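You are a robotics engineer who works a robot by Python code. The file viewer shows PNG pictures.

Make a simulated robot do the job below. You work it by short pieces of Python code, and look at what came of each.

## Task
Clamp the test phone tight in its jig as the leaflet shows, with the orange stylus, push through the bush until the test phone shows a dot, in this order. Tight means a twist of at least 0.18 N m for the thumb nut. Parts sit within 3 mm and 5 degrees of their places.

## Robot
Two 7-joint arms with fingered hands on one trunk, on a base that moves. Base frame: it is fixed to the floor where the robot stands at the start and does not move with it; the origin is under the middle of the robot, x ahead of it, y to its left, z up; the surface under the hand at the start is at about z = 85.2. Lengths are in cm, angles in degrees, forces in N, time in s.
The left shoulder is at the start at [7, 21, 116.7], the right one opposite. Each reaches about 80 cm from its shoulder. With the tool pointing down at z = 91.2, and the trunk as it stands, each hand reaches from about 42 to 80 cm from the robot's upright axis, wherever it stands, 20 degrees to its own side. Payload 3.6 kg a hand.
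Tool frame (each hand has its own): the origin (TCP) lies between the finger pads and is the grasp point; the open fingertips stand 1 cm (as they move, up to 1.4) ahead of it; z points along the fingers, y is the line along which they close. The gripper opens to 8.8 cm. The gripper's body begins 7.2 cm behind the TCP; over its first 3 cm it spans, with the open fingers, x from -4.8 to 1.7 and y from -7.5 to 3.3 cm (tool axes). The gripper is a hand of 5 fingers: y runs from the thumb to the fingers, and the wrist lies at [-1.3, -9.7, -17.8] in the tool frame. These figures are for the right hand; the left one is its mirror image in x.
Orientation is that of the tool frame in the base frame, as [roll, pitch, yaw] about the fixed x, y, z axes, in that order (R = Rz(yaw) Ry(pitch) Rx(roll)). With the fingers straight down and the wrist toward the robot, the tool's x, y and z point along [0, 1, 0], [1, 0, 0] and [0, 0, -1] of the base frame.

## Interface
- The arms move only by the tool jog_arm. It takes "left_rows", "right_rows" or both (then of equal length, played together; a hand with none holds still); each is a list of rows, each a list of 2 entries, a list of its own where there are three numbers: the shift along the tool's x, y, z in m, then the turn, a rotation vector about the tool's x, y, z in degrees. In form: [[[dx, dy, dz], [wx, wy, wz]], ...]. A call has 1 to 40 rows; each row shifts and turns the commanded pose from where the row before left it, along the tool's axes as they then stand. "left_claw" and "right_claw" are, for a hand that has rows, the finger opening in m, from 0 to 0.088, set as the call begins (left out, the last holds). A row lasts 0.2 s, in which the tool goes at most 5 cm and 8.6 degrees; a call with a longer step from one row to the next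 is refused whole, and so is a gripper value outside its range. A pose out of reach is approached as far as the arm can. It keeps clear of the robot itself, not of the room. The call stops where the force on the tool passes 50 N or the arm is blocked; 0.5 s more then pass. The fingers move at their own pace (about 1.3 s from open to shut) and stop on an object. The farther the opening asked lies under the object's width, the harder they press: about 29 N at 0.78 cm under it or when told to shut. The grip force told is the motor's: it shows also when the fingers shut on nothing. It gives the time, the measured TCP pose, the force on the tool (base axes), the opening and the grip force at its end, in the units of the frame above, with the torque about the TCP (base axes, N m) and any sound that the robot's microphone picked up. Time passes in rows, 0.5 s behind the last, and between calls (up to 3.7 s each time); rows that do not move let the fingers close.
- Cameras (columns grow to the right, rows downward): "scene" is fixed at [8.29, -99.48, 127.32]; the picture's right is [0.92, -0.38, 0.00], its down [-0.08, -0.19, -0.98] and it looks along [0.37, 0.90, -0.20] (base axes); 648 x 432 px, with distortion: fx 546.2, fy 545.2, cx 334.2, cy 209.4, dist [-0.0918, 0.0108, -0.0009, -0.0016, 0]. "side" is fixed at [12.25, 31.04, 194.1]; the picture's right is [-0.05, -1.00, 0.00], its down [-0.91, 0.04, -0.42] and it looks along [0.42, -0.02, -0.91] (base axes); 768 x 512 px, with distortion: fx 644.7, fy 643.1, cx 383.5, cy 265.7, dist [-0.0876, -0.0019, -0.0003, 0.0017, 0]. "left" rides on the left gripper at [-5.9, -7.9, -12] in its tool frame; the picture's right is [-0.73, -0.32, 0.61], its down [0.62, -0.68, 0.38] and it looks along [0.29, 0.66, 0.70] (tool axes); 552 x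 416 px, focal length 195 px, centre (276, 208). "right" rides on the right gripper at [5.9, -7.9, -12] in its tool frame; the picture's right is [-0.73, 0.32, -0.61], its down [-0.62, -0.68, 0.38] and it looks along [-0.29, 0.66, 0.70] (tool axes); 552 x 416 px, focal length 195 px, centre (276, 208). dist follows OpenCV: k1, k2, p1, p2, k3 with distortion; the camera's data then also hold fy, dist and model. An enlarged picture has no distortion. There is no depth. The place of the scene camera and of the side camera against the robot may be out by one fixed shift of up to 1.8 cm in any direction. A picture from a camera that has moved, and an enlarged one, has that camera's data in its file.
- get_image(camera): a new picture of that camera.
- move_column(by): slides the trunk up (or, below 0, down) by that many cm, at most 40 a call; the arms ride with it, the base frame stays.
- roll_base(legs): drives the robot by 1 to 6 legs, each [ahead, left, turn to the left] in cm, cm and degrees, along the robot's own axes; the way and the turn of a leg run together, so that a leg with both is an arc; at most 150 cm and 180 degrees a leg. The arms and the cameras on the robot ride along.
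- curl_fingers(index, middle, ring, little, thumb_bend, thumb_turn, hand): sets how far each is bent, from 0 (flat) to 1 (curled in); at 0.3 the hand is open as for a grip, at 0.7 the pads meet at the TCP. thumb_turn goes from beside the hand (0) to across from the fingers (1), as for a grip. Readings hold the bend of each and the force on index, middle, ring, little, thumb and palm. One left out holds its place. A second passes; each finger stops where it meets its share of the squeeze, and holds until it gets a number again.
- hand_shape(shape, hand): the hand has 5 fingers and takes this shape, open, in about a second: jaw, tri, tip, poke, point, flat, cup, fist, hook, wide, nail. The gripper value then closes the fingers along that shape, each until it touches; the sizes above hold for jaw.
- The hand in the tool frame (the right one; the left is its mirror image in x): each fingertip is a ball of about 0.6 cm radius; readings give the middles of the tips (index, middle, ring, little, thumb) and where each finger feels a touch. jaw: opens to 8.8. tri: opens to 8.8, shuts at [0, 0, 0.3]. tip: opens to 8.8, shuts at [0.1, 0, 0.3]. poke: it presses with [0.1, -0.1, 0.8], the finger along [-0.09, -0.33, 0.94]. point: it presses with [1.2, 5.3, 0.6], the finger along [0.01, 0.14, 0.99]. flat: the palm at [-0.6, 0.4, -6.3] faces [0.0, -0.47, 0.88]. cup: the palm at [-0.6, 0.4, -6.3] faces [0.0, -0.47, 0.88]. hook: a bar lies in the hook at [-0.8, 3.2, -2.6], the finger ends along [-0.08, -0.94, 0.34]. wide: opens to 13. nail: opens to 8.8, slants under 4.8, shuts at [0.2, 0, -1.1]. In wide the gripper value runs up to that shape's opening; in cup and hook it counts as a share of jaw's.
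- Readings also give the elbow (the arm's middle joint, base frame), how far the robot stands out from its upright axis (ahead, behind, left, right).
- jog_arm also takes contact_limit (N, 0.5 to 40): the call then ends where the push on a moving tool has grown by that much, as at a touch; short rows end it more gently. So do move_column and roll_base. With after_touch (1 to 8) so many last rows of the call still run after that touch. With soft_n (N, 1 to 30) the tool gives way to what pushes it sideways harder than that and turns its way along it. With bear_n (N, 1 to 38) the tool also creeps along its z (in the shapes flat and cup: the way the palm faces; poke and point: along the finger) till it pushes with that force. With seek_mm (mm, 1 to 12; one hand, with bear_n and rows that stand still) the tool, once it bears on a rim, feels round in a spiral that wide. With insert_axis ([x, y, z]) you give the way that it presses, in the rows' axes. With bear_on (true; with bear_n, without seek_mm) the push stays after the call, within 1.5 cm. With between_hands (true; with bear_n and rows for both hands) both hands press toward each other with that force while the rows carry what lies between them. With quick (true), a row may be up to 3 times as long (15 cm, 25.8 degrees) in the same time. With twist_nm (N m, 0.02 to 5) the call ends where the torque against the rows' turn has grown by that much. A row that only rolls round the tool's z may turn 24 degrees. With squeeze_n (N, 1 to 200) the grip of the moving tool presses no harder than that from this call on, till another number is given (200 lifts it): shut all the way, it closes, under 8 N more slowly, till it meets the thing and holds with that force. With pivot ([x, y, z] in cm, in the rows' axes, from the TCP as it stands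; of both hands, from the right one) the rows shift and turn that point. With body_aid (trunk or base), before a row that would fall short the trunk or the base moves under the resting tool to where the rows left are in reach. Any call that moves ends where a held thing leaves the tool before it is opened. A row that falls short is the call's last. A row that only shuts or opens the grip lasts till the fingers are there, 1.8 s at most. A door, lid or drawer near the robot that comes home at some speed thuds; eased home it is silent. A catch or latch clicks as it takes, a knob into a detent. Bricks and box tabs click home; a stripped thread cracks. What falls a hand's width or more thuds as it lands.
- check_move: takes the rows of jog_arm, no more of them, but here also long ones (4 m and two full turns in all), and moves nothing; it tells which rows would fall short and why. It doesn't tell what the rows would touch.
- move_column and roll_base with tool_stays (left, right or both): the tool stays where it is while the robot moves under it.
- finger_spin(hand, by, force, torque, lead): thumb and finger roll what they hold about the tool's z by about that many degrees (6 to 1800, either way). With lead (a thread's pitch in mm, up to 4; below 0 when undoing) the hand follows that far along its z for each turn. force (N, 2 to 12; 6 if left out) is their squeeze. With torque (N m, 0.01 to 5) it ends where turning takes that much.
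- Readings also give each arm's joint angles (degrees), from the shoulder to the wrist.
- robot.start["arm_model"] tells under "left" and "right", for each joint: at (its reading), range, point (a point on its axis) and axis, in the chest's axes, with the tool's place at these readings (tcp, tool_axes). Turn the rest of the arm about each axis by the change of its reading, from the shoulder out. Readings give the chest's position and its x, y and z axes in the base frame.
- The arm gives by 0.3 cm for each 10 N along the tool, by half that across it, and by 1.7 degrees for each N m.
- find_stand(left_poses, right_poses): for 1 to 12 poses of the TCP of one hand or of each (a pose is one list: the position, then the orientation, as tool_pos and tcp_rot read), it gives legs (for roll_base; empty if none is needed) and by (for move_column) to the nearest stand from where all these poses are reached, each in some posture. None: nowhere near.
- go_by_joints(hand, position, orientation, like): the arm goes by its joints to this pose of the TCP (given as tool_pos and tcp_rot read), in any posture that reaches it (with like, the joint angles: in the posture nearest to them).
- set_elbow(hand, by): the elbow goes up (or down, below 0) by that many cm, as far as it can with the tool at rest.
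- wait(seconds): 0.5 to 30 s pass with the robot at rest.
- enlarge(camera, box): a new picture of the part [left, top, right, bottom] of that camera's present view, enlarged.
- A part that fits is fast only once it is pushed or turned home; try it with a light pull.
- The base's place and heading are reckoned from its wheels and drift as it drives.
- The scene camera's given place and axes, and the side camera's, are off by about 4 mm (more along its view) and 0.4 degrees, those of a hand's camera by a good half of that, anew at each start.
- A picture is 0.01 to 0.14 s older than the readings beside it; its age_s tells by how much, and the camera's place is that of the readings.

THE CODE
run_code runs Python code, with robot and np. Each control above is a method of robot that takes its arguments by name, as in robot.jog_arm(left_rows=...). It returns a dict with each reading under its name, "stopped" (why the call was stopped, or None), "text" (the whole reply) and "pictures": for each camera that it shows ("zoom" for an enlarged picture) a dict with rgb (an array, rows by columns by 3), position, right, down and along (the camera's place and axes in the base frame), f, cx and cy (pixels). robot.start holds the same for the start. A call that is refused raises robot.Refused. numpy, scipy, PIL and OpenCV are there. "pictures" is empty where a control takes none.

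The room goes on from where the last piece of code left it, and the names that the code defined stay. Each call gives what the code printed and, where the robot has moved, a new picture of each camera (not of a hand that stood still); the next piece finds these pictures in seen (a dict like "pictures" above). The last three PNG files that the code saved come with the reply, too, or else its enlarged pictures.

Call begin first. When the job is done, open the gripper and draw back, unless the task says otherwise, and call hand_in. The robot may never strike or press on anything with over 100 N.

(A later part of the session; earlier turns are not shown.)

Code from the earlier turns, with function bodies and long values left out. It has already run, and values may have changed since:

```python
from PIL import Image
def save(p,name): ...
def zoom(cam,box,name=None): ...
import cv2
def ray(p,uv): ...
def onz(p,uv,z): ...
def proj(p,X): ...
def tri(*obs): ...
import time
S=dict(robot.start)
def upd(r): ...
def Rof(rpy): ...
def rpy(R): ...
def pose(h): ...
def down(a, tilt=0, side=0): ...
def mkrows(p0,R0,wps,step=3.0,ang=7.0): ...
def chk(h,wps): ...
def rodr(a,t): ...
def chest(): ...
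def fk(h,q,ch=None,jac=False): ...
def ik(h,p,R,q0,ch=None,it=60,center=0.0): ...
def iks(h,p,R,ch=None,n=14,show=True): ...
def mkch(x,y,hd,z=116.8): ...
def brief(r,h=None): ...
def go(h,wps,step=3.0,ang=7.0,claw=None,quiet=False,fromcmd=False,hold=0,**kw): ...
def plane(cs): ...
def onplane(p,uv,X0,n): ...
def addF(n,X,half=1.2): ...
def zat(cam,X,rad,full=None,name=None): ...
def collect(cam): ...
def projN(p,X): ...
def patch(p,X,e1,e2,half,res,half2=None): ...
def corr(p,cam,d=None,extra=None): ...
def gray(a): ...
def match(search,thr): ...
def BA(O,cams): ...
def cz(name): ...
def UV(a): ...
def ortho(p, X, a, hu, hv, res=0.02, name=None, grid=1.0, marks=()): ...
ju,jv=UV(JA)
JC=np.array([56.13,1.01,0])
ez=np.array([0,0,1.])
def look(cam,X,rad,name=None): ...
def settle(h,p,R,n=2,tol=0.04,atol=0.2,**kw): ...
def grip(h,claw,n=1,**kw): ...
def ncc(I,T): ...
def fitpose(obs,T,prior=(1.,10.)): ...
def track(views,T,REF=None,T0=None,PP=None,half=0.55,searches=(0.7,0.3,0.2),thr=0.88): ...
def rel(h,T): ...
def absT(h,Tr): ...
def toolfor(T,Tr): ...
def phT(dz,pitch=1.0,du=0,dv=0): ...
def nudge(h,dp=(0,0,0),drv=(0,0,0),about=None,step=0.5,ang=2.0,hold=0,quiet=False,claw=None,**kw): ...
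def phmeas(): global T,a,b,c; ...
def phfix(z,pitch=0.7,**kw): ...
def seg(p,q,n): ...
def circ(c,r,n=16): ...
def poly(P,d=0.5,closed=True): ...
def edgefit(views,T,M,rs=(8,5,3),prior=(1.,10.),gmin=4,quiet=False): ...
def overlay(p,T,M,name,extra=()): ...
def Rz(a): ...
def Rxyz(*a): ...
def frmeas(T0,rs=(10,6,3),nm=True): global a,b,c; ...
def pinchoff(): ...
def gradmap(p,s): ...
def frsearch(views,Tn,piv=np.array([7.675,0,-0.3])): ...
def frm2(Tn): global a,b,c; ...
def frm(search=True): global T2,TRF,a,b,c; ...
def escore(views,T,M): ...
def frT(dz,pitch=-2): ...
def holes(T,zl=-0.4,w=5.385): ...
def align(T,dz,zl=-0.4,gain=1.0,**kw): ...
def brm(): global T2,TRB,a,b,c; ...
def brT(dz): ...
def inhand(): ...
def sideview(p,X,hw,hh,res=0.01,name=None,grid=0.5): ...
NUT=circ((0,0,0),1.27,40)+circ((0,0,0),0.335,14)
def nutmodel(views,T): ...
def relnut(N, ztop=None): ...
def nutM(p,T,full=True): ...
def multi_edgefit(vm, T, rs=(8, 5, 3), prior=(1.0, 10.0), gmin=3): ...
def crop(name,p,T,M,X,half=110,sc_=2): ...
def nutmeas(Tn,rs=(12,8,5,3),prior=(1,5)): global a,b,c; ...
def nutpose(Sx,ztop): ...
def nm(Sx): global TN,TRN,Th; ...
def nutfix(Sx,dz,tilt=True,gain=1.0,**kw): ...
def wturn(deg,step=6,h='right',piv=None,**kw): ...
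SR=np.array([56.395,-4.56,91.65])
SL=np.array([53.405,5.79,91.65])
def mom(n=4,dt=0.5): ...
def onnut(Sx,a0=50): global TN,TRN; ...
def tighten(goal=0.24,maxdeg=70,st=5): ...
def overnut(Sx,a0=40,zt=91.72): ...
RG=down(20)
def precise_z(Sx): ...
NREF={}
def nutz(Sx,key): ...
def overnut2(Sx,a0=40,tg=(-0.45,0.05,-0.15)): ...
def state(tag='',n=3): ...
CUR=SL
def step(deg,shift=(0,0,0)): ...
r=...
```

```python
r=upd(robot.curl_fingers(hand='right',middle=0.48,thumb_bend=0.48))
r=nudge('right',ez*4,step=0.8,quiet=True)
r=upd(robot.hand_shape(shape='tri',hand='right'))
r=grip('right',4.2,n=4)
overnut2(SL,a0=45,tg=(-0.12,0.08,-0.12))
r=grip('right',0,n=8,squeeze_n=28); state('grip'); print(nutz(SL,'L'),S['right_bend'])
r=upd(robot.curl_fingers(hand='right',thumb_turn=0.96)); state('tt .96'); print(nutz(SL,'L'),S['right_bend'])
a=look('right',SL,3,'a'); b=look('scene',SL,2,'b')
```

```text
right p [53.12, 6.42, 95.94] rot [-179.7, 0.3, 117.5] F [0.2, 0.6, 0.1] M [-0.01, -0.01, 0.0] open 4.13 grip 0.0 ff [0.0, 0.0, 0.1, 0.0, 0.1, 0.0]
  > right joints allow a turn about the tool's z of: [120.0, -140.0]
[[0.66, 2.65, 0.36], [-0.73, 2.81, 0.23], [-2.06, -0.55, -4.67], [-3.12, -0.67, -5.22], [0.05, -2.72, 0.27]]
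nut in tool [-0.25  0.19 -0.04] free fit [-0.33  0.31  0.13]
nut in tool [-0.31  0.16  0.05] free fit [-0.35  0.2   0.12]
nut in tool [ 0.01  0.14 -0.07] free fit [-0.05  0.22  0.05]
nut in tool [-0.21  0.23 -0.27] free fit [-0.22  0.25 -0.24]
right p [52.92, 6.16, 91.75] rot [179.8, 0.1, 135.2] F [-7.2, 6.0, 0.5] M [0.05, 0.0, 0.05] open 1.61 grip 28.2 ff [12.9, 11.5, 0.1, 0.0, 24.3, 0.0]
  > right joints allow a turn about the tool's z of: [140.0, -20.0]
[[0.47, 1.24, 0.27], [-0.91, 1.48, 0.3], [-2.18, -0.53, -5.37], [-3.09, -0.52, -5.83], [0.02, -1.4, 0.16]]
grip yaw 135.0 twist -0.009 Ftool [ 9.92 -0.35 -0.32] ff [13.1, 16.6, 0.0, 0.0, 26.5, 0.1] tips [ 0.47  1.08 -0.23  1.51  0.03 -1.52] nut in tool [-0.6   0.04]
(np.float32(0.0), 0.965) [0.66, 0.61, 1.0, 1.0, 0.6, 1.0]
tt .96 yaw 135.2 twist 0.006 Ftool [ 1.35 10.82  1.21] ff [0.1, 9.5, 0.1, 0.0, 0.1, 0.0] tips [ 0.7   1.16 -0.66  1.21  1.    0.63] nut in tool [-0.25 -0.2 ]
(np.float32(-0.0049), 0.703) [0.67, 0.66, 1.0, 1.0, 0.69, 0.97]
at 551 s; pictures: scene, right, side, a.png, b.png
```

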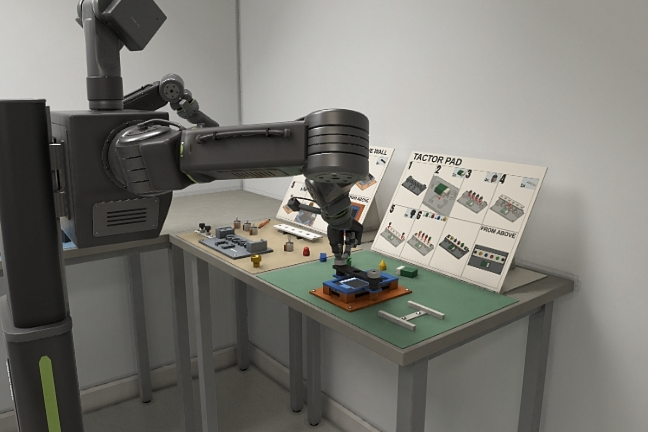

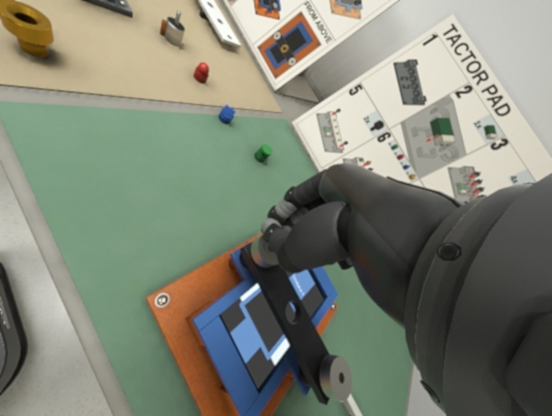

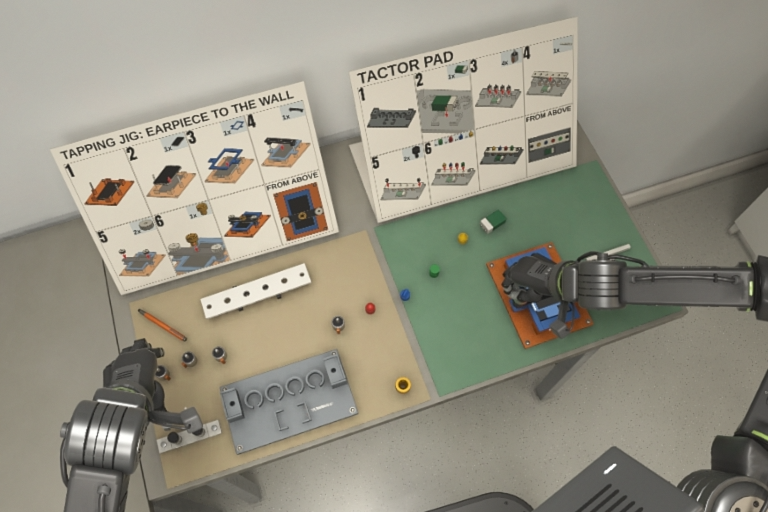

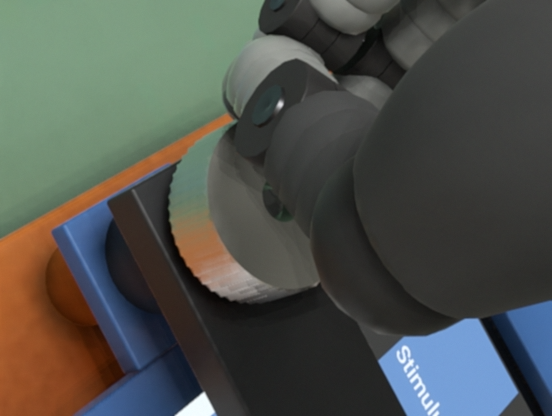

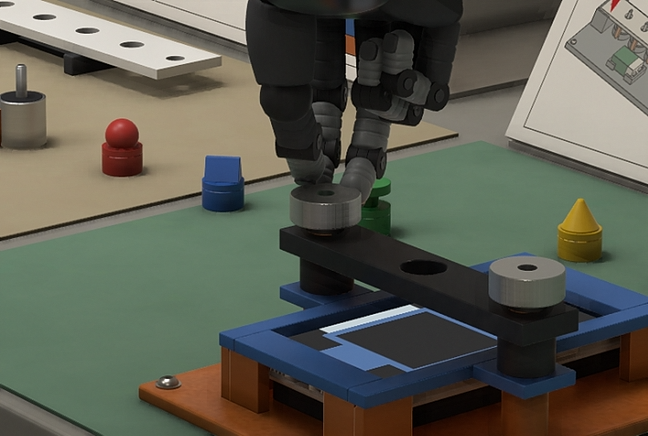

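```python
r=upd(robot.curl_fingers(hand='right',index=0.5,middle=0.5)); brief(r,'right')
r=nudge('right',ez*4,step=0.5,quiet=True)
r=upd(robot.hand_shape(shape='jaw',hand='right'))
r=grip('right',4.0,n=4)
print(nutz(SL,'L'))
def overnut3(Sx,a0,tg,tol=0.07,n=6):
    tg=np.array(tg); RG=down(a0); N=np.r_[Sx[:2],91.92]; p1=N-RG@tg
    if pose('right')[0][2]>93:
        r=go('right',(p1+ez*3,RG),step=1.5,quiet=True)
    r=go('right',(p1,RG),step=0.5,contact_limit=3,quiet=True)
    for i in range(n):
        a=look('right',N,3); Th=edgefit([a],(N,np.eye(3)),NUT,rs=(16,8,4),prior=(1,0.05),quiet=True)
        p0,R0=pose('right'); o_=a['position']; d=Th[0]-o_; X=o_+d*(N[2]-o_[2])/d[2]; o=R0.T@((X*0.6+Th[0]*0.4)-p0); print('nut in tool',o)
        if abs(o[0]-tg[0])<tol and np.linalg.norm(o-tg)<0.17: break
        if i<n-1: r=nudge('right',R0@((o-tg)*0.5),quiet=True)
overnut3(SL,45,(-0.12,0.1,-0.25))
r=grip('right',0,n=8,squeeze_n=22); state('grip'); print(nutz(SL,'L'),S['right_bend'])
a=look('right',SL,3,'a'); b=look('scene',SL,2,'b')
```

```text
right p [53.18, 5.75, 91.84] rot [179.8, 0.1, 135.0] F [0.2, 1.3, -1.1] M [0.0, 0.04, 0.0] open 0.54 grip 0.0 ff [0.1, 0.0, 0.0, 0.0, 0.0, 0.0]
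right p [53.31, 5.81, 95.62] rot [179.8, 0.1, 135.0] F [0.4, -0.4, -0.1] M [0.02, 0.01, 0.01] open 3.93 grip 0.1 ff [0.0, 0.0, 0.0, 0.0, 0.0, 0.0]
  > right joints allow a turn about the tool's z of: [140.0, -120.0]
[[0.48, 2.58, 0.38], [-0.9, 2.55, 0.29], [-2.26, 2.67, 0.06], [-3.59, 2.76, -1.04], [0.02, -2.76, 0.31]]
(np.float32(1e-04), 1.0)
nut in tool [-0.04  0.17  0.02]
nut in tool [-0.2   0.05 -0.17]
nut in tool [-0.03  0.11 -0.38]
nut in tool [-0.02  0.13 -0.39]
nut in tool [-0.37  0.27 -0.07]
nut in tool [-0.23  0.08 -0.18]
right p [53.07, 5.88, 91.49] rot [180.0, 0.1, 135.1] F [-3.8, 0.9, -0.2] M [0.01, 0.03, -0.05] open 1.47 grip 22.1 ff [10.5, 7.6, 0.1, 0.0, 19.6, 0.1]
  > right joints allow a turn about the tool's z of: [140.0, -20.0]
[[0.78, 1.28, 0.33], [-0.92, 1.56, 0.3], [-2.31, 0.97, -0.07], [-3.65, 1.01, -1.0], [0.12, -1.56, 0.18]]
grip yaw 135.1 twist -0.020 Ftool [ 2.67 -2.75 -0.37] ff [10.3, 7.7, 0.0, 0.0, 19.7, 0.1] tips [ 0.78  1.28 -0.92  1.56  0.12 -1.56] nut in tool [-0.3   0.17]
(np.float32(0.0), 0.921) [0.64, 0.61, 0.68, 0.68, 0.61, 1.0]
at 565 s; pictures: scene, right, side, a.png, b.png
```

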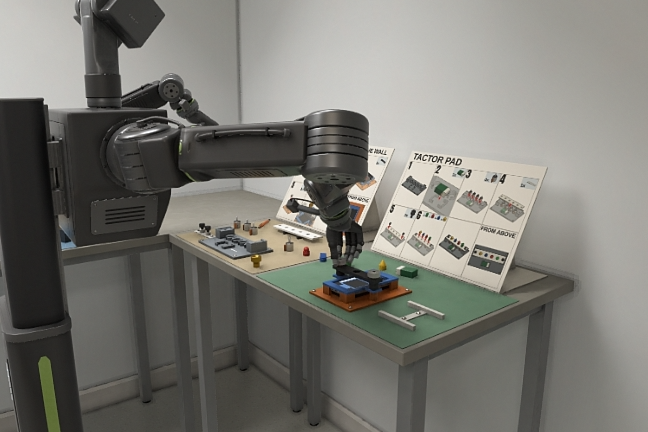

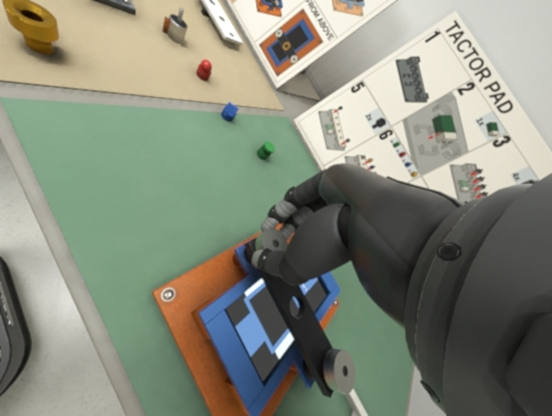

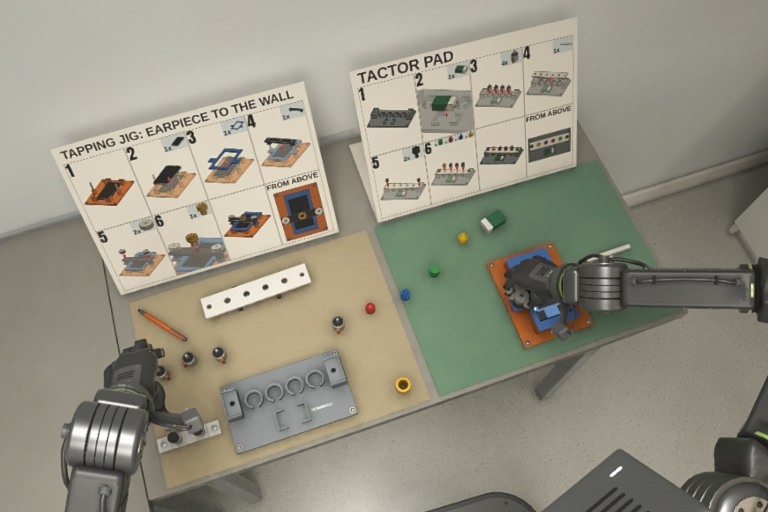

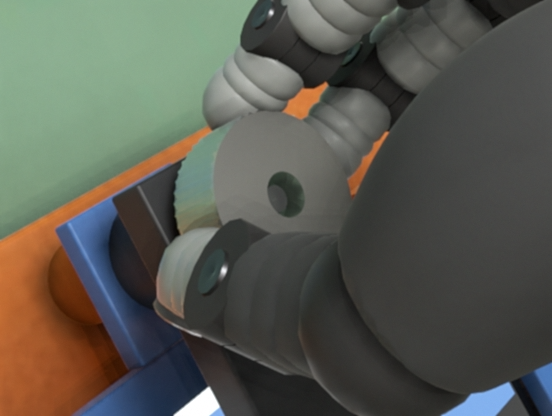

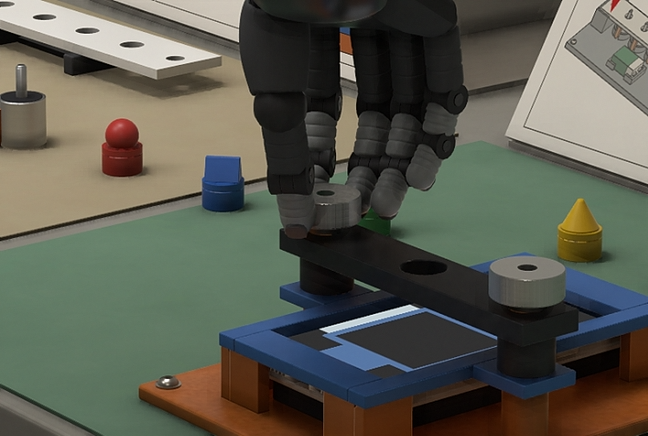

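```python
def stroke(deg,tw,per=2.5,piv=(-0.2,0.15,0),shift=(0,0,0)):
    n=int(np.ceil(deg/per)); rows=[[list(np.array(shift,float)/100/n),[0,0,deg/n]]]*n
    r=upd(robot.jog_arm(right_rows=rows,pivot=list(piv),twist_nm=tw)); brief(r,'right'); return r
r=stroke(20,0.27); state('after'); print(nutz(SL,'L'))
a=look('right',SL,3,'a'); b=look('scene',SL,2,'b')
```

```text
right p [53.01, 6.11, 91.49] rot [-179.8, 0.1, 115.6] F [-4.7, 2.6, 0.1] M [0.05, 0.01, 0.17] open 1.44 grip 21.7 ff [11.8, 8.9, 0.1, 0.1, 19.5, 0.0]
  > right joints allow a turn about the tool's z of: [120.0, -40.0]
after yaw 115.6 twist 0.047 Ftool [10.29  8.07 -0.32] ff [0.0, 7.7, 0.1, 0.0, 20.5, 0.1] tips [ 0.93  0.67 -0.9   1.34  1.1   0.39] nut in tool [-0.63 -0.24]
(np.float32(-0.0025), 0.69)
at 569 s; pictures: scene, right, side, a.png, b.png
```

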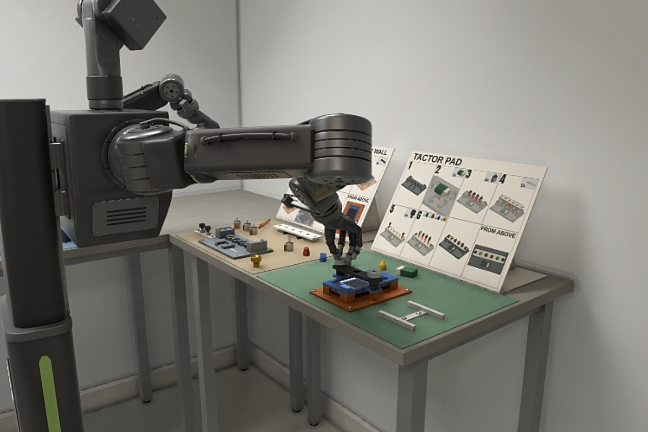

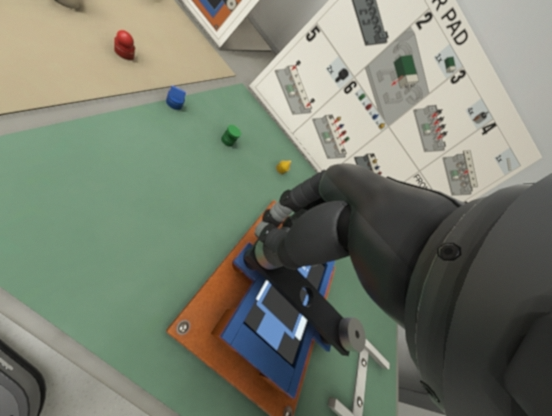

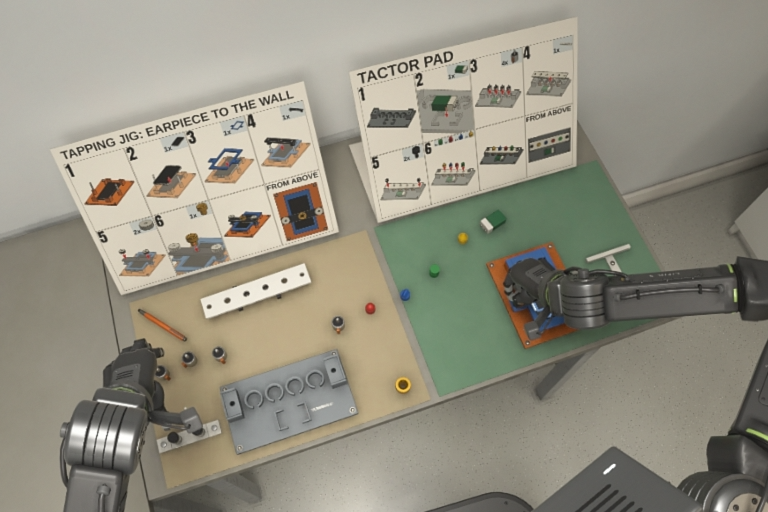

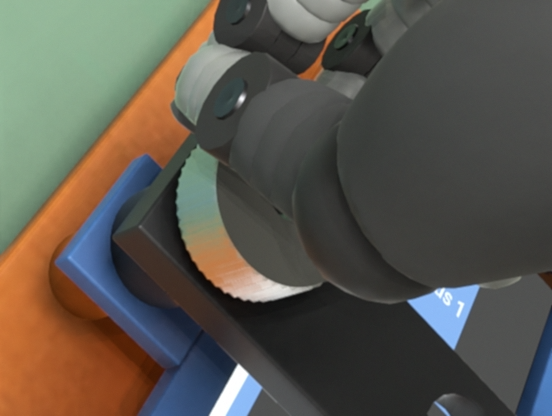

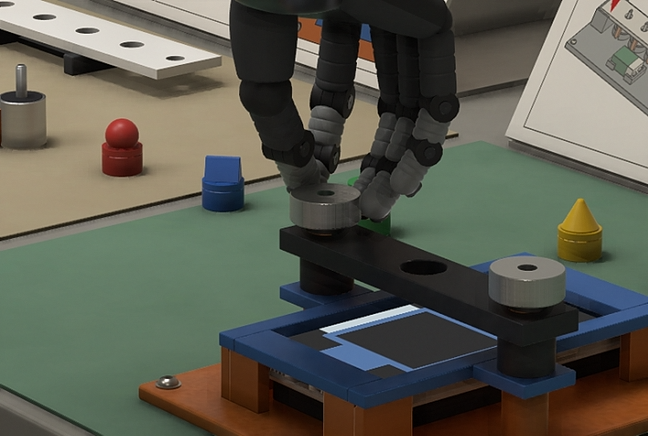

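```python
p0,R0=pose('right')
r=nudge('right',R0@np.array([1.2,0.9,0]),step=0.3)
r=nudge('right',ez*4,step=0.6,quiet=True)
r=grip('right',4.2,n=4)
print(nutz(SL,'L'),nutz(SR,'R'))
b=look('scene',SL,1,'b')
for name,h,Sx,hd,el in [('R nut, right hand','right',SR,106,25),('R nut, right hand','right',SR,80,25),('L nut, left hand','left',SL,-74,25),('L nut, left hand','left',SL,-45,25),('L nut, right hand','right',SL,16,40)]:
    z=np.array([np.cos(np.radians(hd))*np.cos(np.radians(el)),np.sin(np.radians(hd))*np.cos(np.radians(el)),-np.sin(np.radians(el))])
    y=np.array([np.sin(np.radians(hd)),-np.cos(np.radians(hd)),0])*(1 if h=='right' else -1)
    R_=np.c_[np.cross(y,z),y,z]; print(name,hd,el,'x',R_[:,0]); iks(h,np.r_[Sx[:2],91.5],R_,n=8)
```

```text
STOPPED: stopped in row 6 (right hand): the held thing left the tool; the commanded pose is now the measured one
right p [54.04, 7.09, 91.68] rot [180.0, 0.4, 115.4] F [5.6, 0.8, -0.7] M [0.02, -0.03, 0.06] open 0.02 grip 21.9 ff [0.0, 3.9, 1.5, 0.1, 0.1, 0.0]
  > right joints allow a turn about the tool's z of: [120.0, -40.0]
  > stopped in row 6 (right hand): the held thing left the tool; the commanded pose is now the measured one
right p [53.82, 7.19, 95.79] rot [-179.9, 0.3, 115.3] F [-0.4, -0.3, 0.4] M [0.02, 0.01, 0.0] open 4.03 grip 0.1 ff [0.0, 0.0, 0.0, 0.0, 0.1, 0.0]
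  > right joints allow a turn about the tool's z of: [110.0, -140.0]
[[0.56, 2.68, 0.38], [-0.89, 2.71, 0.45], [-2.37, 2.68, 0.05], [-3.66, 2.87, -0.94], [0.04, -2.79, 0.18]]
(np.float32(-0.0003), 0.999) (np.float32(-0.0), 1.0)
R nut, right hand 106 25 x [-0.12  0.41  0.91]
   [  98.   74. -136.   96. -157.  -32.  -57.] margin 7.4 elbow [ 31. -34. 116.]
   [-62. 124.   8.  96.  59.  46.  99.] margin 3.7 elbow [ 36. -29. 122.]
   [   3.   42.    6.   96.  -78.   61. -170.] margin 2.4 elbow [ 23. -28.  94.]
R nut, right hand 80 25 x [0.07 0.42 0.91]
   [ -15.   49.    5.  116. -109.   28. -129.] margin 27.8 elbow [ 17. -32.  97.]
   [ -8.  75. -19. 116.  16.  -5. 123.] margin 27.8 elbow [ 22. -37. 107.]
L nut, left hand -74 25 x [-0.12  0.41 -0.91]
L nut, left hand -45 25 x [-0.3   0.3  -0.91]
   [ 101.  -14. -136.  104. -163.   79.   33.] margin 1.3 elbow [ 36.  30. 120.]
L nut, right hand 16 40 x [0.62 0.18 0.77]
   [ -4. -19. -18. 124. -63. -78. 100.] margin 3.2 elbow [13.  3. 88.]
at 575 s; pictures: scene, right, side, b.png
```

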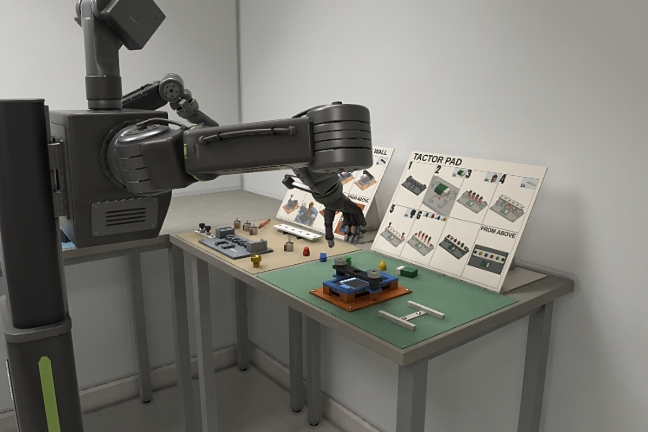

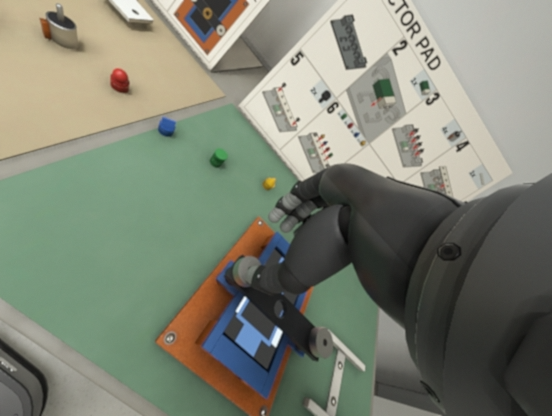

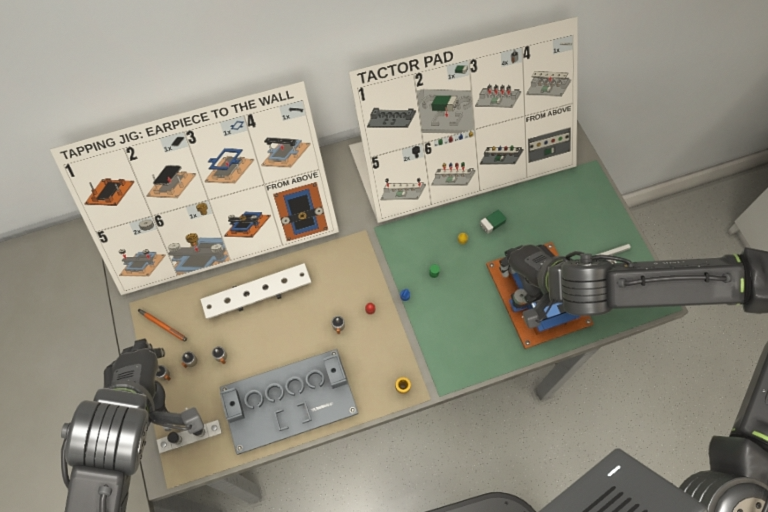

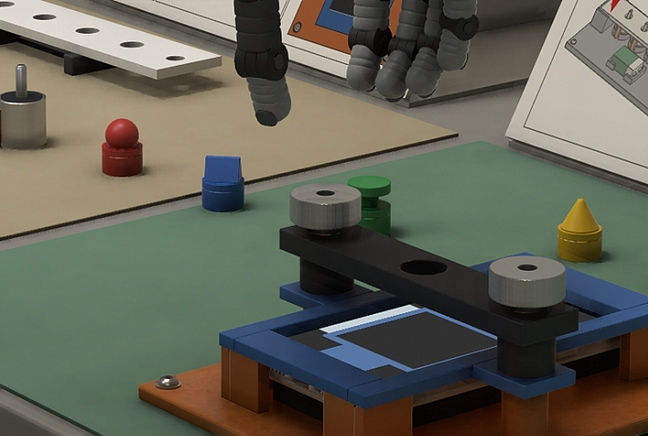

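```python
LOG=[]
def cycle(Sx,key,deg=14,tw=0.3,a0=32,tg=(-0.15,0.1,-0.2),sq=200,per=2.5):
    global CUR
    CUR=Sx
    overnut3(Sx,a0,tg,n=5)
    r=upd(robot.jog_arm(right_rows=[[[0,0,0],[0,0,0]]]*7,right_claw=0.0,squeeze_n=sq))
    def tw_(r):
        p0,R0=pose('right'); rr=(np.r_[Sx[:2],91.45]-p0)/100; Fv=np.array(r['right_contact_force'])
        return round(r['right_moment'][2]-np.cross(rr,Fv)[2],3),(R0.T@Fv).round(1),(R0.T@rr*100)[:2],r['right_finger forces'],np.array(r['right_fingertips'])[[0,1,4],:2].ravel()
    t0=tw_(r); print(' grip',r['right_gripper_force'],*t0)
    n=int(np.ceil(deg/per)); y0=r['right_tcp_rot'][2]
    r=upd(robot.jog_arm(right_rows=[[[0,0,0],[0,0,deg/n]]]*n,pivot=list(tg[:2])+[0],twist_nm=max(0.05,tw-t0[0])))
    t1=tw_(r); print(' stroke',round(y0-r['right_tcp_rot'][2],1),*t1,r['stopped'],[l for l in r['text'].split('\n') if 'heard' in l])
    thumb_ok=r['right_fingertips'][4][1]<-0.9
    if not thumb_ok:
        print(' thumb slid round'); p0,R0=pose('right')
        sgn=1 if r['right_fingertips'][4][0]>0 else -1
        nudge('right',R0@np.array([0.9*sgn,0.3,0]),step=0.3,quiet=True); nudge('right',ez*3,step=0.6,quiet=True)
    r=upd(robot.jog_arm(right_rows=[[[0,0,0],[0,0,0]]]*4,right_claw=0.042))
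    z=nutz(Sx,key); print(' dz',z,'deg',round(-z[0]/0.125*360,1)); LOG.append((key,t1[0],z))
    return t1[0],z,thumb_ok
cycle(SL,'L')
```

```text
nut in tool [-0.26  0.14 -0.14]
nut in tool [-0.27  0.15 -0.13]
nut in tool [-0.03  0.21 -0.3 ]
nut in tool [-0.02  0.21 -0.32]
nut in tool [-0.19  0.25 -0.21]
 grip 28.9 0.142 [ 3.6 -0.9 -0.3] [-0.36  0.04] [19.5, 10.8, 0.0, 0.1, 25.8, 0.0] [ 0.08  1.39 -0.94  1.47 -0.1  -1.61]
 stroke 13.8 0.158 [ 6.2 -1.8 -0.6] [-0.43  0.16] [20.7, 11.2, 0.1, 0.1, 27.6, 0.1] [ 0.22  1.39 -0.94  1.47 -0.53 -1.54] None []
 dz (np.float32(-1e-04), 0.997) deg 0.3
at 586 s; pictures: scene, right, side, 1121_zoom.png, 1124_zoom.png, 1129_zoom.png
```

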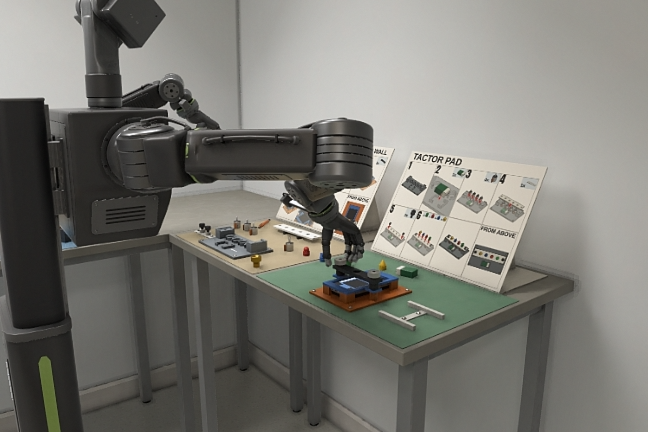

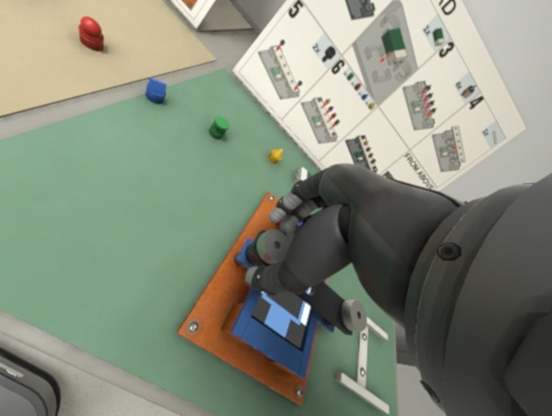

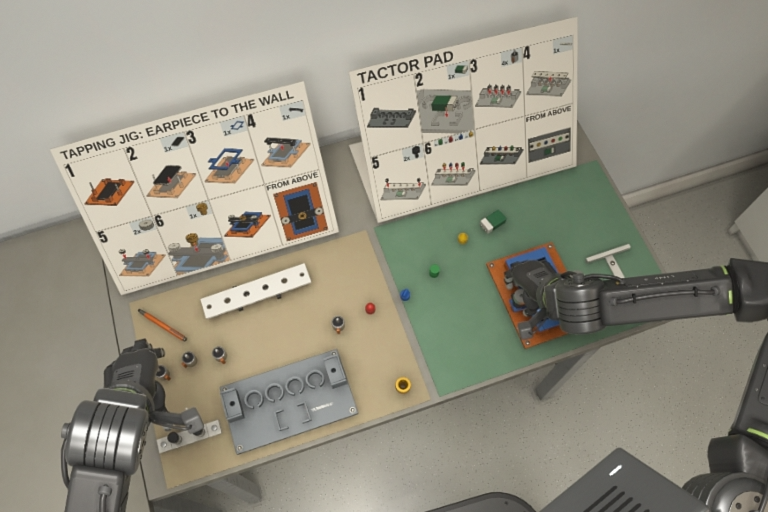

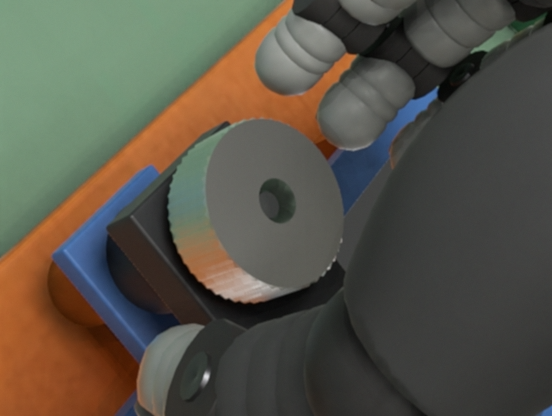

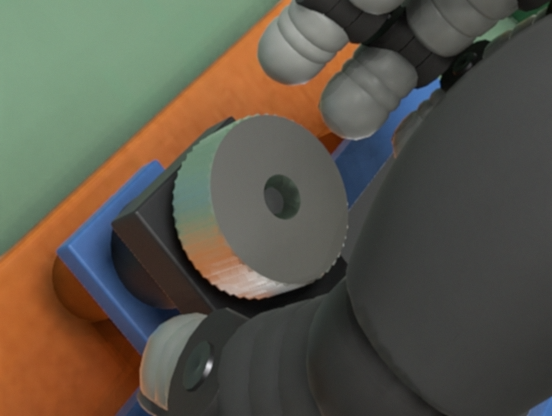

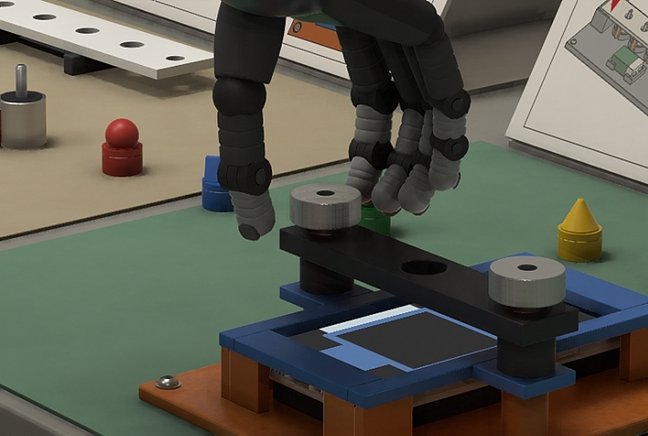

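```python
import glob,os
fs_=sorted(glob.glob('*_zoom.png'),key=lambda s:int(s.split('_')[0])); print(len(fs_),fs_[-3:])
im=Image.open(fs_[-1]); print(im.info)
```

```text
0 []
Traceback (most recent call last):
  File "code95", line 4, in <module>
    im=Image.open(fs_[-1]); print(im.info)
                  ~~~^^^^
IndexError: list index out of range
at 586 s; pictures: none, as the robot has not moved
```

```python
print(os.getcwd()); L_=sorted(os.listdir('.')); print(len(L_),L_[:30],L_[-10:])
```

```text
/workdir/runs/start0
20 ['.link', '.mark', '.new', '.shown', 'a.png', 'b.png', 'bridge_c.png', 'bridge_s.png', 'c.png', 'frame_c.png', 'frame_s.png', 'jig_c.png', 'jig_s.png', 'legs.png', 'now.json', 'ph_c.png', 'pics', 'printed.txt', 'sty_c.png', 'sty_s.png'] ['frame_s.png', 'jig_c.png', 'jig_s.png', 'legs.png', 'now.json', 'ph_c.png', 'pics', 'printed.txt', 'sty_c.png', 'sty_s.png']
at 586 s; pictures: none, as the robot has not moved
```

```python
fs_=sorted(glob.glob('pics/*_zoom.png'),key=lambda s:int(os.path.basename(s).split('_')[0])); print(len(fs_),fs_[:2],fs_[-3:])
if fs_: print(Image.open(fs_[-1]).info)
```

```text
464 ['pics/002_zoom.png', 'pics/003_zoom.png'] ['pics/1121_zoom.png', 'pics/1124_zoom.png', 'pics/1129_zoom.png']
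{}
at 586 s; pictures: none, as the robot has not moved
```

```python
im=Image.open(fs_[-1]); im.load(); print(getattr(im,'text',None), im.size)
ref=look('scene',np.r_[SL[:2],91.5],1); Iref=cv2.GaussianBlur(gray(np.asarray(ref['rgb']).astype(np.uint8)),(0,0),1.0)
def win(X,hw,hh):
    u,v=np.round(projN(ref,X)).astype(int); return (u-hw,v-hh,u+hw+1,v+hh+1)
wl=win(np.r_[SL[:2],91.92],14,8); wr=win(np.r_[SR[:2],91.92],14,8); wb=win(JC-ju*7-jv*3.7+ez*87.8,45,35)
def find(I,w):
    T=Iref[w[1]:w[3],w[0]:w[2]]; C=cv2.matchTemplate(I,T,cv2.TM_CCOEFF_NORMED); return C
def peak(C,c=None,r=14):
    if c is not None:
        M=np.full_like(C,-1); x,y=int(c[0]),int(c[1]); M[max(0,y-r):y+r,max(0,x-r):x+r]=C[max(0,y-r):y+r,max(0,x-r):x+r]; C2=M
    else: C2=C
    _,mx,_,(a,b)=cv2.minMaxLoc(C2)
    if a in(0,C.shape[1]-1) or b in (0,C.shape[0]-1): return 0,np.zeros(2)
    return mx,np.array([a+0.5*(C[b,a-1]-C[b,a+1])/(C[b,a-1]-2*mx+C[b,a+1]),b+0.5*(C[b-1,a]-C[b+1,a])/(C[b-1,a]-2*mx+C[b+1,a])])
pxl=abs(projN(ref,np.r_[SL[:2],92])[1]-projN(ref,np.r_[SL[:2],91])[1]);pxr=abs(projN(ref,np.r_[SR[:2],92])[1]-projN(ref,np.r_[SR[:2],91])[1])
for f in fs_:
    n=int(os.path.basename(f).split('_')[0]); 
    if n<690: continue
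    im=Image.open(f)
    if im.size[0]!=648: continue
    I=cv2.GaussianBlur(gray(np.asarray(im.convert('RGB'))),(0,0),1.0)
    mb,pb=peak(find(I,wb))
    if mb<0.97: continue
    sh=pb-wb[:2]; out=[n,round(mb,3)]
    for w,px in((wl,pxl),(wr,pxr)):
        m,p_=peak(find(I,w),np.array(w[:2])+sh); d=p_-w[:2]-sh
        out.append((round(m,3),round(-d[1]/px,4),round(d[0]/px,3)) if m>0.93 else None)
    print(*[tuple(map(float,o)) if isinstance(o,tuple) else o for o in out])
```

```text
{} (648, 436)
at 586 s; pictures: 1132_zoom.png
```

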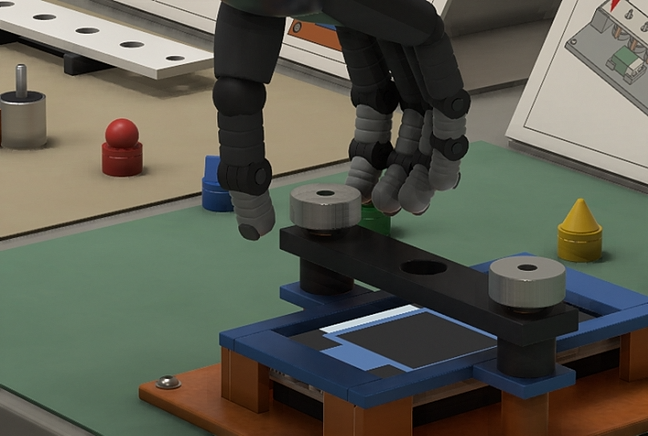

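```python
wb=(205,325,275,385)
for f in fs_:
    n=int(os.path.basename(f).split('_')[0]); 
    if n<690: continue
    im=Image.open(f)
    if im.size[0]!=648: continue
    I=cv2.GaussianBlur(gray(np.asarray(im.convert('RGB'))),(0,0),1.0)
    mb,pb=peak(find(I,wb))
    if mb<0.95: continue
    sh=pb-wb[:2]; out=[n,round(mb,3)]
    for w,px in((wl,pxl),(wr,pxr)):
        m,p_=peak(find(I,w),np.array(w[:2])+sh); d=p_-w[:2]-sh
        out.append((round(m,3),round(-d[1]/px,4),round(d[0]/px,3)) if m>0.93 else None)
    print(*[tuple(round(float(x),4) for x in o) if isinstance(o,tuple) else o for o in out])
```

```text
792 0.996 None (0.975, -0.0187, 0.002)
800 0.997 None (0.979, -0.0193, 0.003)
807 0.997 (0.985, 0.3865, 0.003) (0.997, -0.0247, 0.002)
818 0.997 (0.985, 0.3687, 0.004) (0.997, -0.025, 0.002)
825 0.997 (0.989, 0.3678, 0.004) (0.996, -0.0248, 0.002)
832 0.997 (0.985, 0.1039, 0.006) (0.995, -0.0241, -0.001)
840 0.998 (0.996, 0.0066, 0.001) (0.996, -0.0006, 0.003)
866 0.96 None (0.999, 0.0133, 0.01)
909 0.998 None (0.999, -0.002, -0.001)
915 0.996 (0.993, -0.0017, -0.007) (0.996, -0.0033, -0.002)
936 0.969 (0.964, 0.0182, -0.008) (0.996, 0.0173, 0.004)
955 0.983 (0.995, 0.0123, 0.001) (1.0, 0.011, 0.004)
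957 0.982 (0.974, 0.0029, -0.013) (0.977, 0.0082, -0.031)
975 0.979 (0.986, 0.0162, 0.013) (0.999, 0.0115, 0.004)
979 0.979 (0.986, 0.0163, 0.012) (0.999, 0.0116, 0.005)
994 0.984 (0.994, 0.0144, 0.007) (0.999, 0.0102, 0.004)
1000 0.989 (0.993, 0.0119, 0.003) (0.999, 0.0077, 0.002)
1006 0.993 (0.992, 0.0102, -0.002) (0.999, 0.0063, 0.001)
1012 0.996 (0.991, 0.0069, -0.003) (0.999, 0.0034, -0.0)
1016 0.996 (0.991, 0.0069, -0.003) (0.999, 0.0034, 0.0)
1040 0.971 (0.957, 0.0165, 0.004) (1.0, 0.0139, 0.007)
1046 0.971 None (1.0, 0.0133, 0.007)
1050 0.97 None (1.0, 0.0134, 0.007)
1057 0.962 (0.995, 0.018, 0.006) (1.0, 0.0163, 0.009)
1082 0.97 None (1.0, 0.0137, 0.007)
1086 0.97 None (0.999, 0.0138, 0.008)
1093 0.998 None (1.0, 0.0016, 0.002)
1097 0.998 None (1.0, 0.0019, 0.002)
1103 0.99 (0.996, 0.007, 0.001) (1.0, 0.0066, 0.004)
1105 0.988 (0.977, -0.0023, -0.014) (0.977, 0.0037, -0.032)
1107 0.99 (0.996, 0.007, 0.0) (1.0, 0.0065, 0.004)
1129 1.0 (1.0, 0.0004, 0.001) (1.0, -0.0001, 0.0)
at 586 s; pictures: none, as the robot has not moved
```

```python
r=nudge('right',ez*4,step=0.8,quiet=True)
def cycle(Sx,key,deg=10,tw=0.3,a0=28,tg=(-0.25,0.1,-0.2),sq=200,per=2.5,nread=3,shift=(0,0,0),pivy=None):
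    global CUR
    CUR=Sx
    overnut3(Sx,a0,tg,n=5)
    r=upd(robot.jog_arm(right_rows=[[[0,0,0],[0,0,0]]]*7,right_claw=0.0,squeeze_n=sq))
    def tw_(r):
        p0,R0=pose('right'); rr=(np.r_[Sx[:2],91.45]-p0)/100; Fv=np.array(r['right_contact_force'])
        return round(r['right_moment'][2]-np.cross(rr,Fv)[2],3),(R0.T@Fv).round(1),(R0.T@rr*100)[:2],r['right_finger forces'],np.array(r['right_fingertips'])[[0,1,4],:2].ravel()
    t0=tw_(r); print(' grip',r['right_gripper_force'],*t0)
    n=int(np.ceil(deg/per)); y0=r['right_tcp_rot'][2]
    r=upd(robot.jog_arm(right_rows=[[list(np.array(shift,float)/100/n),[0,0,deg/n]]]*n,pivot=[tg[0],tg[1] if pivy is None else pivy,0],twist_nm=max(0.05,tw-t0[0])))
    t1=tw_(r); print(' stroke',round(y0-r['right_tcp_rot'][2],1),*t1,r['stopped'],[l for l in r['text'].split('\n') if 'heard' in l])
    ts=[t1[0]]
    for i in range(nread-1):
        if r['right_fingertips'][4][1]>-0.9: break
        r=upd(robot.wait(seconds=0.5)); ts.append(tw_(r)[0])
    print(' twists',ts)
    thumb_ok=r['right_fingertips'][4][1]<-0.9
    if not thumb_ok:
        print(' thumb slid round'); p0,R0=pose('right')
        sgn=1 if r['right_fingertips'][4][0]>0 else -1
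        nudge('right',R0@np.array([0.6*sgn,0.3,0]),step=0.3,quiet=True); nudge('right',ez*3,step=0.6,quiet=True)
    r=upd(robot.jog_arm(right_rows=[[[0,0,0],[0,0,0]]]*4,right_claw=0.042))
    z=nutz(Sx,key); print(' dz',z,'deg',round(-z[0]/0.125*360,1)); LOG.append((key,np.mean(ts),z))
    return np.mean(ts),z,thumb_ok
for i in range(2):
    t,z,ok=cycle(SR,'R',deg=10)
    if not ok or t>0.22: break
b=look('scene',SR,1,'b')
```

```text
nut in tool [-0.06  0.09  0.13]
nut in tool [-0.19  0.17 -0.26]
 grip 20.4 -0.009 [ 0.9 -1.1  1. ] [-0.22  0.19] [10.1, 7.9, 0.0, 0.0, 18.5, 0.1] [ 0.45  1.51 -0.9   1.6   0.07 -1.49]
 stroke 10.1 -0.002 [ 0.8 -4.4 -0.5] [-0.21  0.21] [12.9, 11.0, 0.1, 0.1, 26.1, 0.0] [ 0.61  1.41 -0.9   1.6  -0.13 -1.41] None []
 twists [np.float64(-0.002), np.float64(-0.002), np.float64(0.057)]
 dz (np.float32(-0.0003), 0.995) deg 0.9
nut in tool [-0.25  0.4  -0.36]
nut in tool [-0.25  0.04 -0.26]
 grip 29.1 0.066 [ 5.3 -2.  -0.2] [-0.34  0.02] [17.5, 10.1, 0.1, 0.0, 25.8, 0.0] [ 0.1   1.37 -0.93  1.43  0.08 -1.46]
 stroke 9.9 0.033 [ 5.9 -5.5  2.9] [-0.45  0.03] [10.1, 11.2, 0.0, 0.0, 24.4, 0.1] [ 0.74  0.97 -1.01  1.54 -0.33 -1.58] None []
 twists [np.float64(0.033), np.float64(0.061), np.float64(0.114)]
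 dz (np.float32(-0.0017), 0.979) deg 4.9
at 610 s; pictures: scene, right, side, b.png
```

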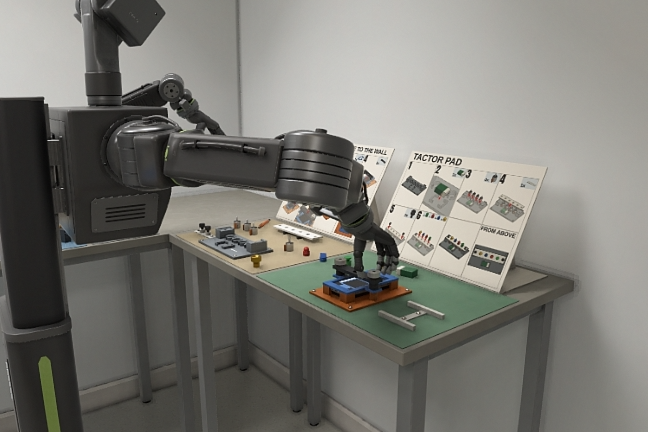

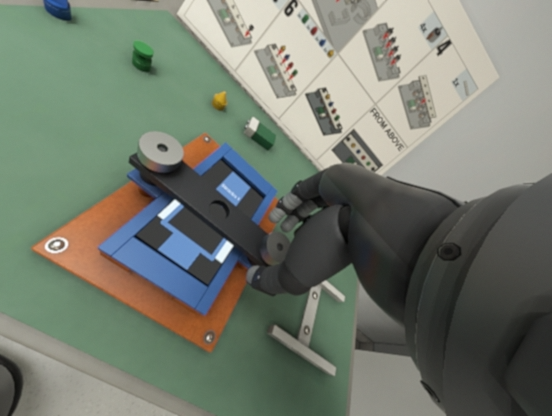

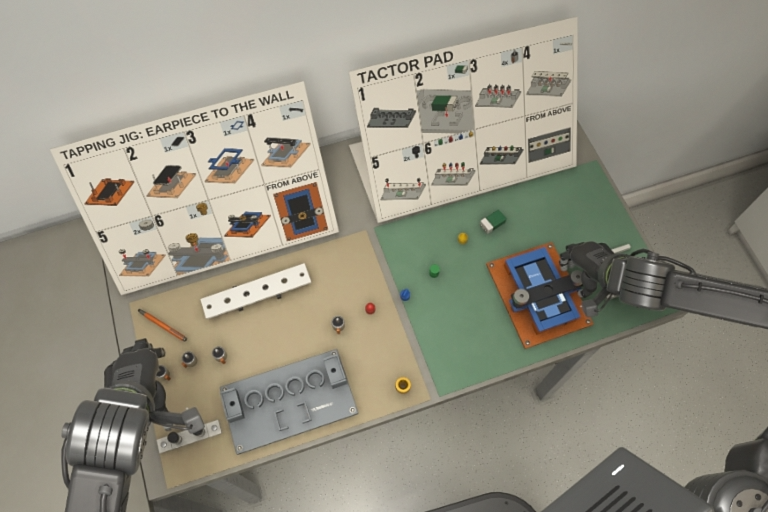

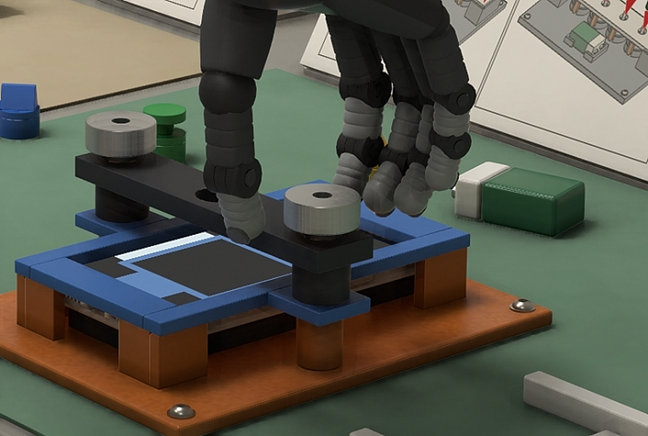

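```python
r=nudge('right',ez*5,step=0.8,quiet=True); print(nutz(SR,'R'),nutz(SL,'L'))
def sideR(hd,el,xup):
    z=np.array([np.cos(np.radians(hd))*np.cos(np.radians(el)),np.sin(np.radians(hd))*np.cos(np.radians(el)),-np.sin(np.radians(el))])
    y=np.array([np.sin(np.radians(hd)),-np.cos(np.radians(hd)),0])*(1 if xup else -1)
    return np.c_[np.cross(y,z),y,z]
def best(h,p,R,ch=None,n=8):
    o=iks(h,p,R,ch,n=n,show=False); return [(q.round(0).tolist(),round(m),el.round(0).tolist()) for q,m,el in o[:2]]
t=time.time()
for nm_,Sx in(('R',SR),('L',SL)):
    for xup,hds in((1,(60,85,110,130)),(0,(-10,20,50))):
        for hd in hds: print(nm_,xup,hd,best('right',np.r_[Sx[:2],91.5],sideR(hd,30,xup)))
print(time.time()-t, S['right_joint angles'])
```

```text
(np.float32(-0.0014), 0.999) (np.float32(0.0002), 1.0)
R 1 60 [([-12.0, 16.0, 14.0, 128.0, -151.0, 52.0, -117.0], 13, [13.0, -18.0, 88.0])]
R 1 85 [([-12.0, 56.0, -0.0, 114.0, -103.0, 28.0, -134.0], 30, [20.0, -33.0, 100.0]), ([66.0, 83.0, -99.0, 114.0, -70.0, -7.0, -145.0], 27, [27.0, -37.0, 114.0])]
R 1 110 [([103.0, 70.0, -142.0, 95.0, -160.0, -33.0, -56.0], 4, [33.0, -33.0, 118.0]), ([-62.0, 125.0, 9.0, 95.0, 54.0, 44.0, 101.0], 4, [37.0, -29.0, 123.0])]
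R 1 130 [([100.0, 57.0, -144.0, 77.0, -164.0, -58.0, -56.0], 0, [38.0, -29.0, 118.0])]
R 0 -10 [([-10.0, 26.0, 6.0, 130.0, -144.0, 52.0, 104.0], 14, [16.0, -22.0, 90.0]), ([-11.0, 36.0, 1.0, 130.0, 32.0, -46.0, -64.0], 14, [17.0, -27.0, 92.0])]
R 0 20 [([-8.0, 56.0, -0.0, 116.0, 96.0, -39.0, -115.0], 28, [20.0, -33.0, 100.0]), ([-51.0, 115.0, 7.0, 116.0, 71.0, 25.0, -61.0], 15, [32.0, -33.0, 123.0])]
R 0 50 [([18.0, 63.0, -25.0, 94.0, 129.0, -65.0, -152.0], 16, [27.0, -33.0, 104.0]), ([-60.0, 125.0, 11.0, 94.0, 29.0, 55.0, -29.0], 6, [37.0, -29.0, 124.0])]
L 1 60 []
L 1 85 [([-5.0, 37.0, -8.0, 124.0, -136.0, 42.0, -116.0], 20, [19.0, -26.0, 92.0])]
L 1 110 [([94.0, 65.0, -130.0, 108.0, -141.0, -14.0, -74.0], 17, [35.0, -31.0, 116.0]), ([11.0, 51.0, -21.0, 108.0, -86.0, 41.0, -156.0], 16, [26.0, -30.0, 98.0])]
L 1 130 [([101.0, 52.0, -142.0, 92.0, -157.0, -40.0, -59.0], 5, [39.0, -26.0, 119.0])]
L 0 -10 [([-4.0, 21.0, -16.0, 134.0, 9.0, -57.0, -58.0], 10, [17.0, -18.0, 88.0])]
L 0 20 [([2.0, 47.0, -17.0, 126.0, 63.0, -40.0, -87.0], 18, [23.0, -29.0, 96.0]), ([-62.0, 133.0, 17.0, 126.0, -62.0, -34.0, 81.0], 4, [39.0, -25.0, 125.0])]
L 0 50 [([23.0, 57.0, -34.0, 107.0, 116.0, -52.0, -137.0], 29, [29.0, -31.0, 102.0]), ([-63.0, 134.0, 18.0, 107.0, 45.0, 40.0, -40.0], 3, [39.0, -25.0, 125.0])]
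6.6138317584991455 [98.9, 72.2, -105.9, 124.3, 57.6, -58.8, 57.1]
at 612 s; pictures: scene, right, side, 1166_zoom.png, 1168_zoom.png
```

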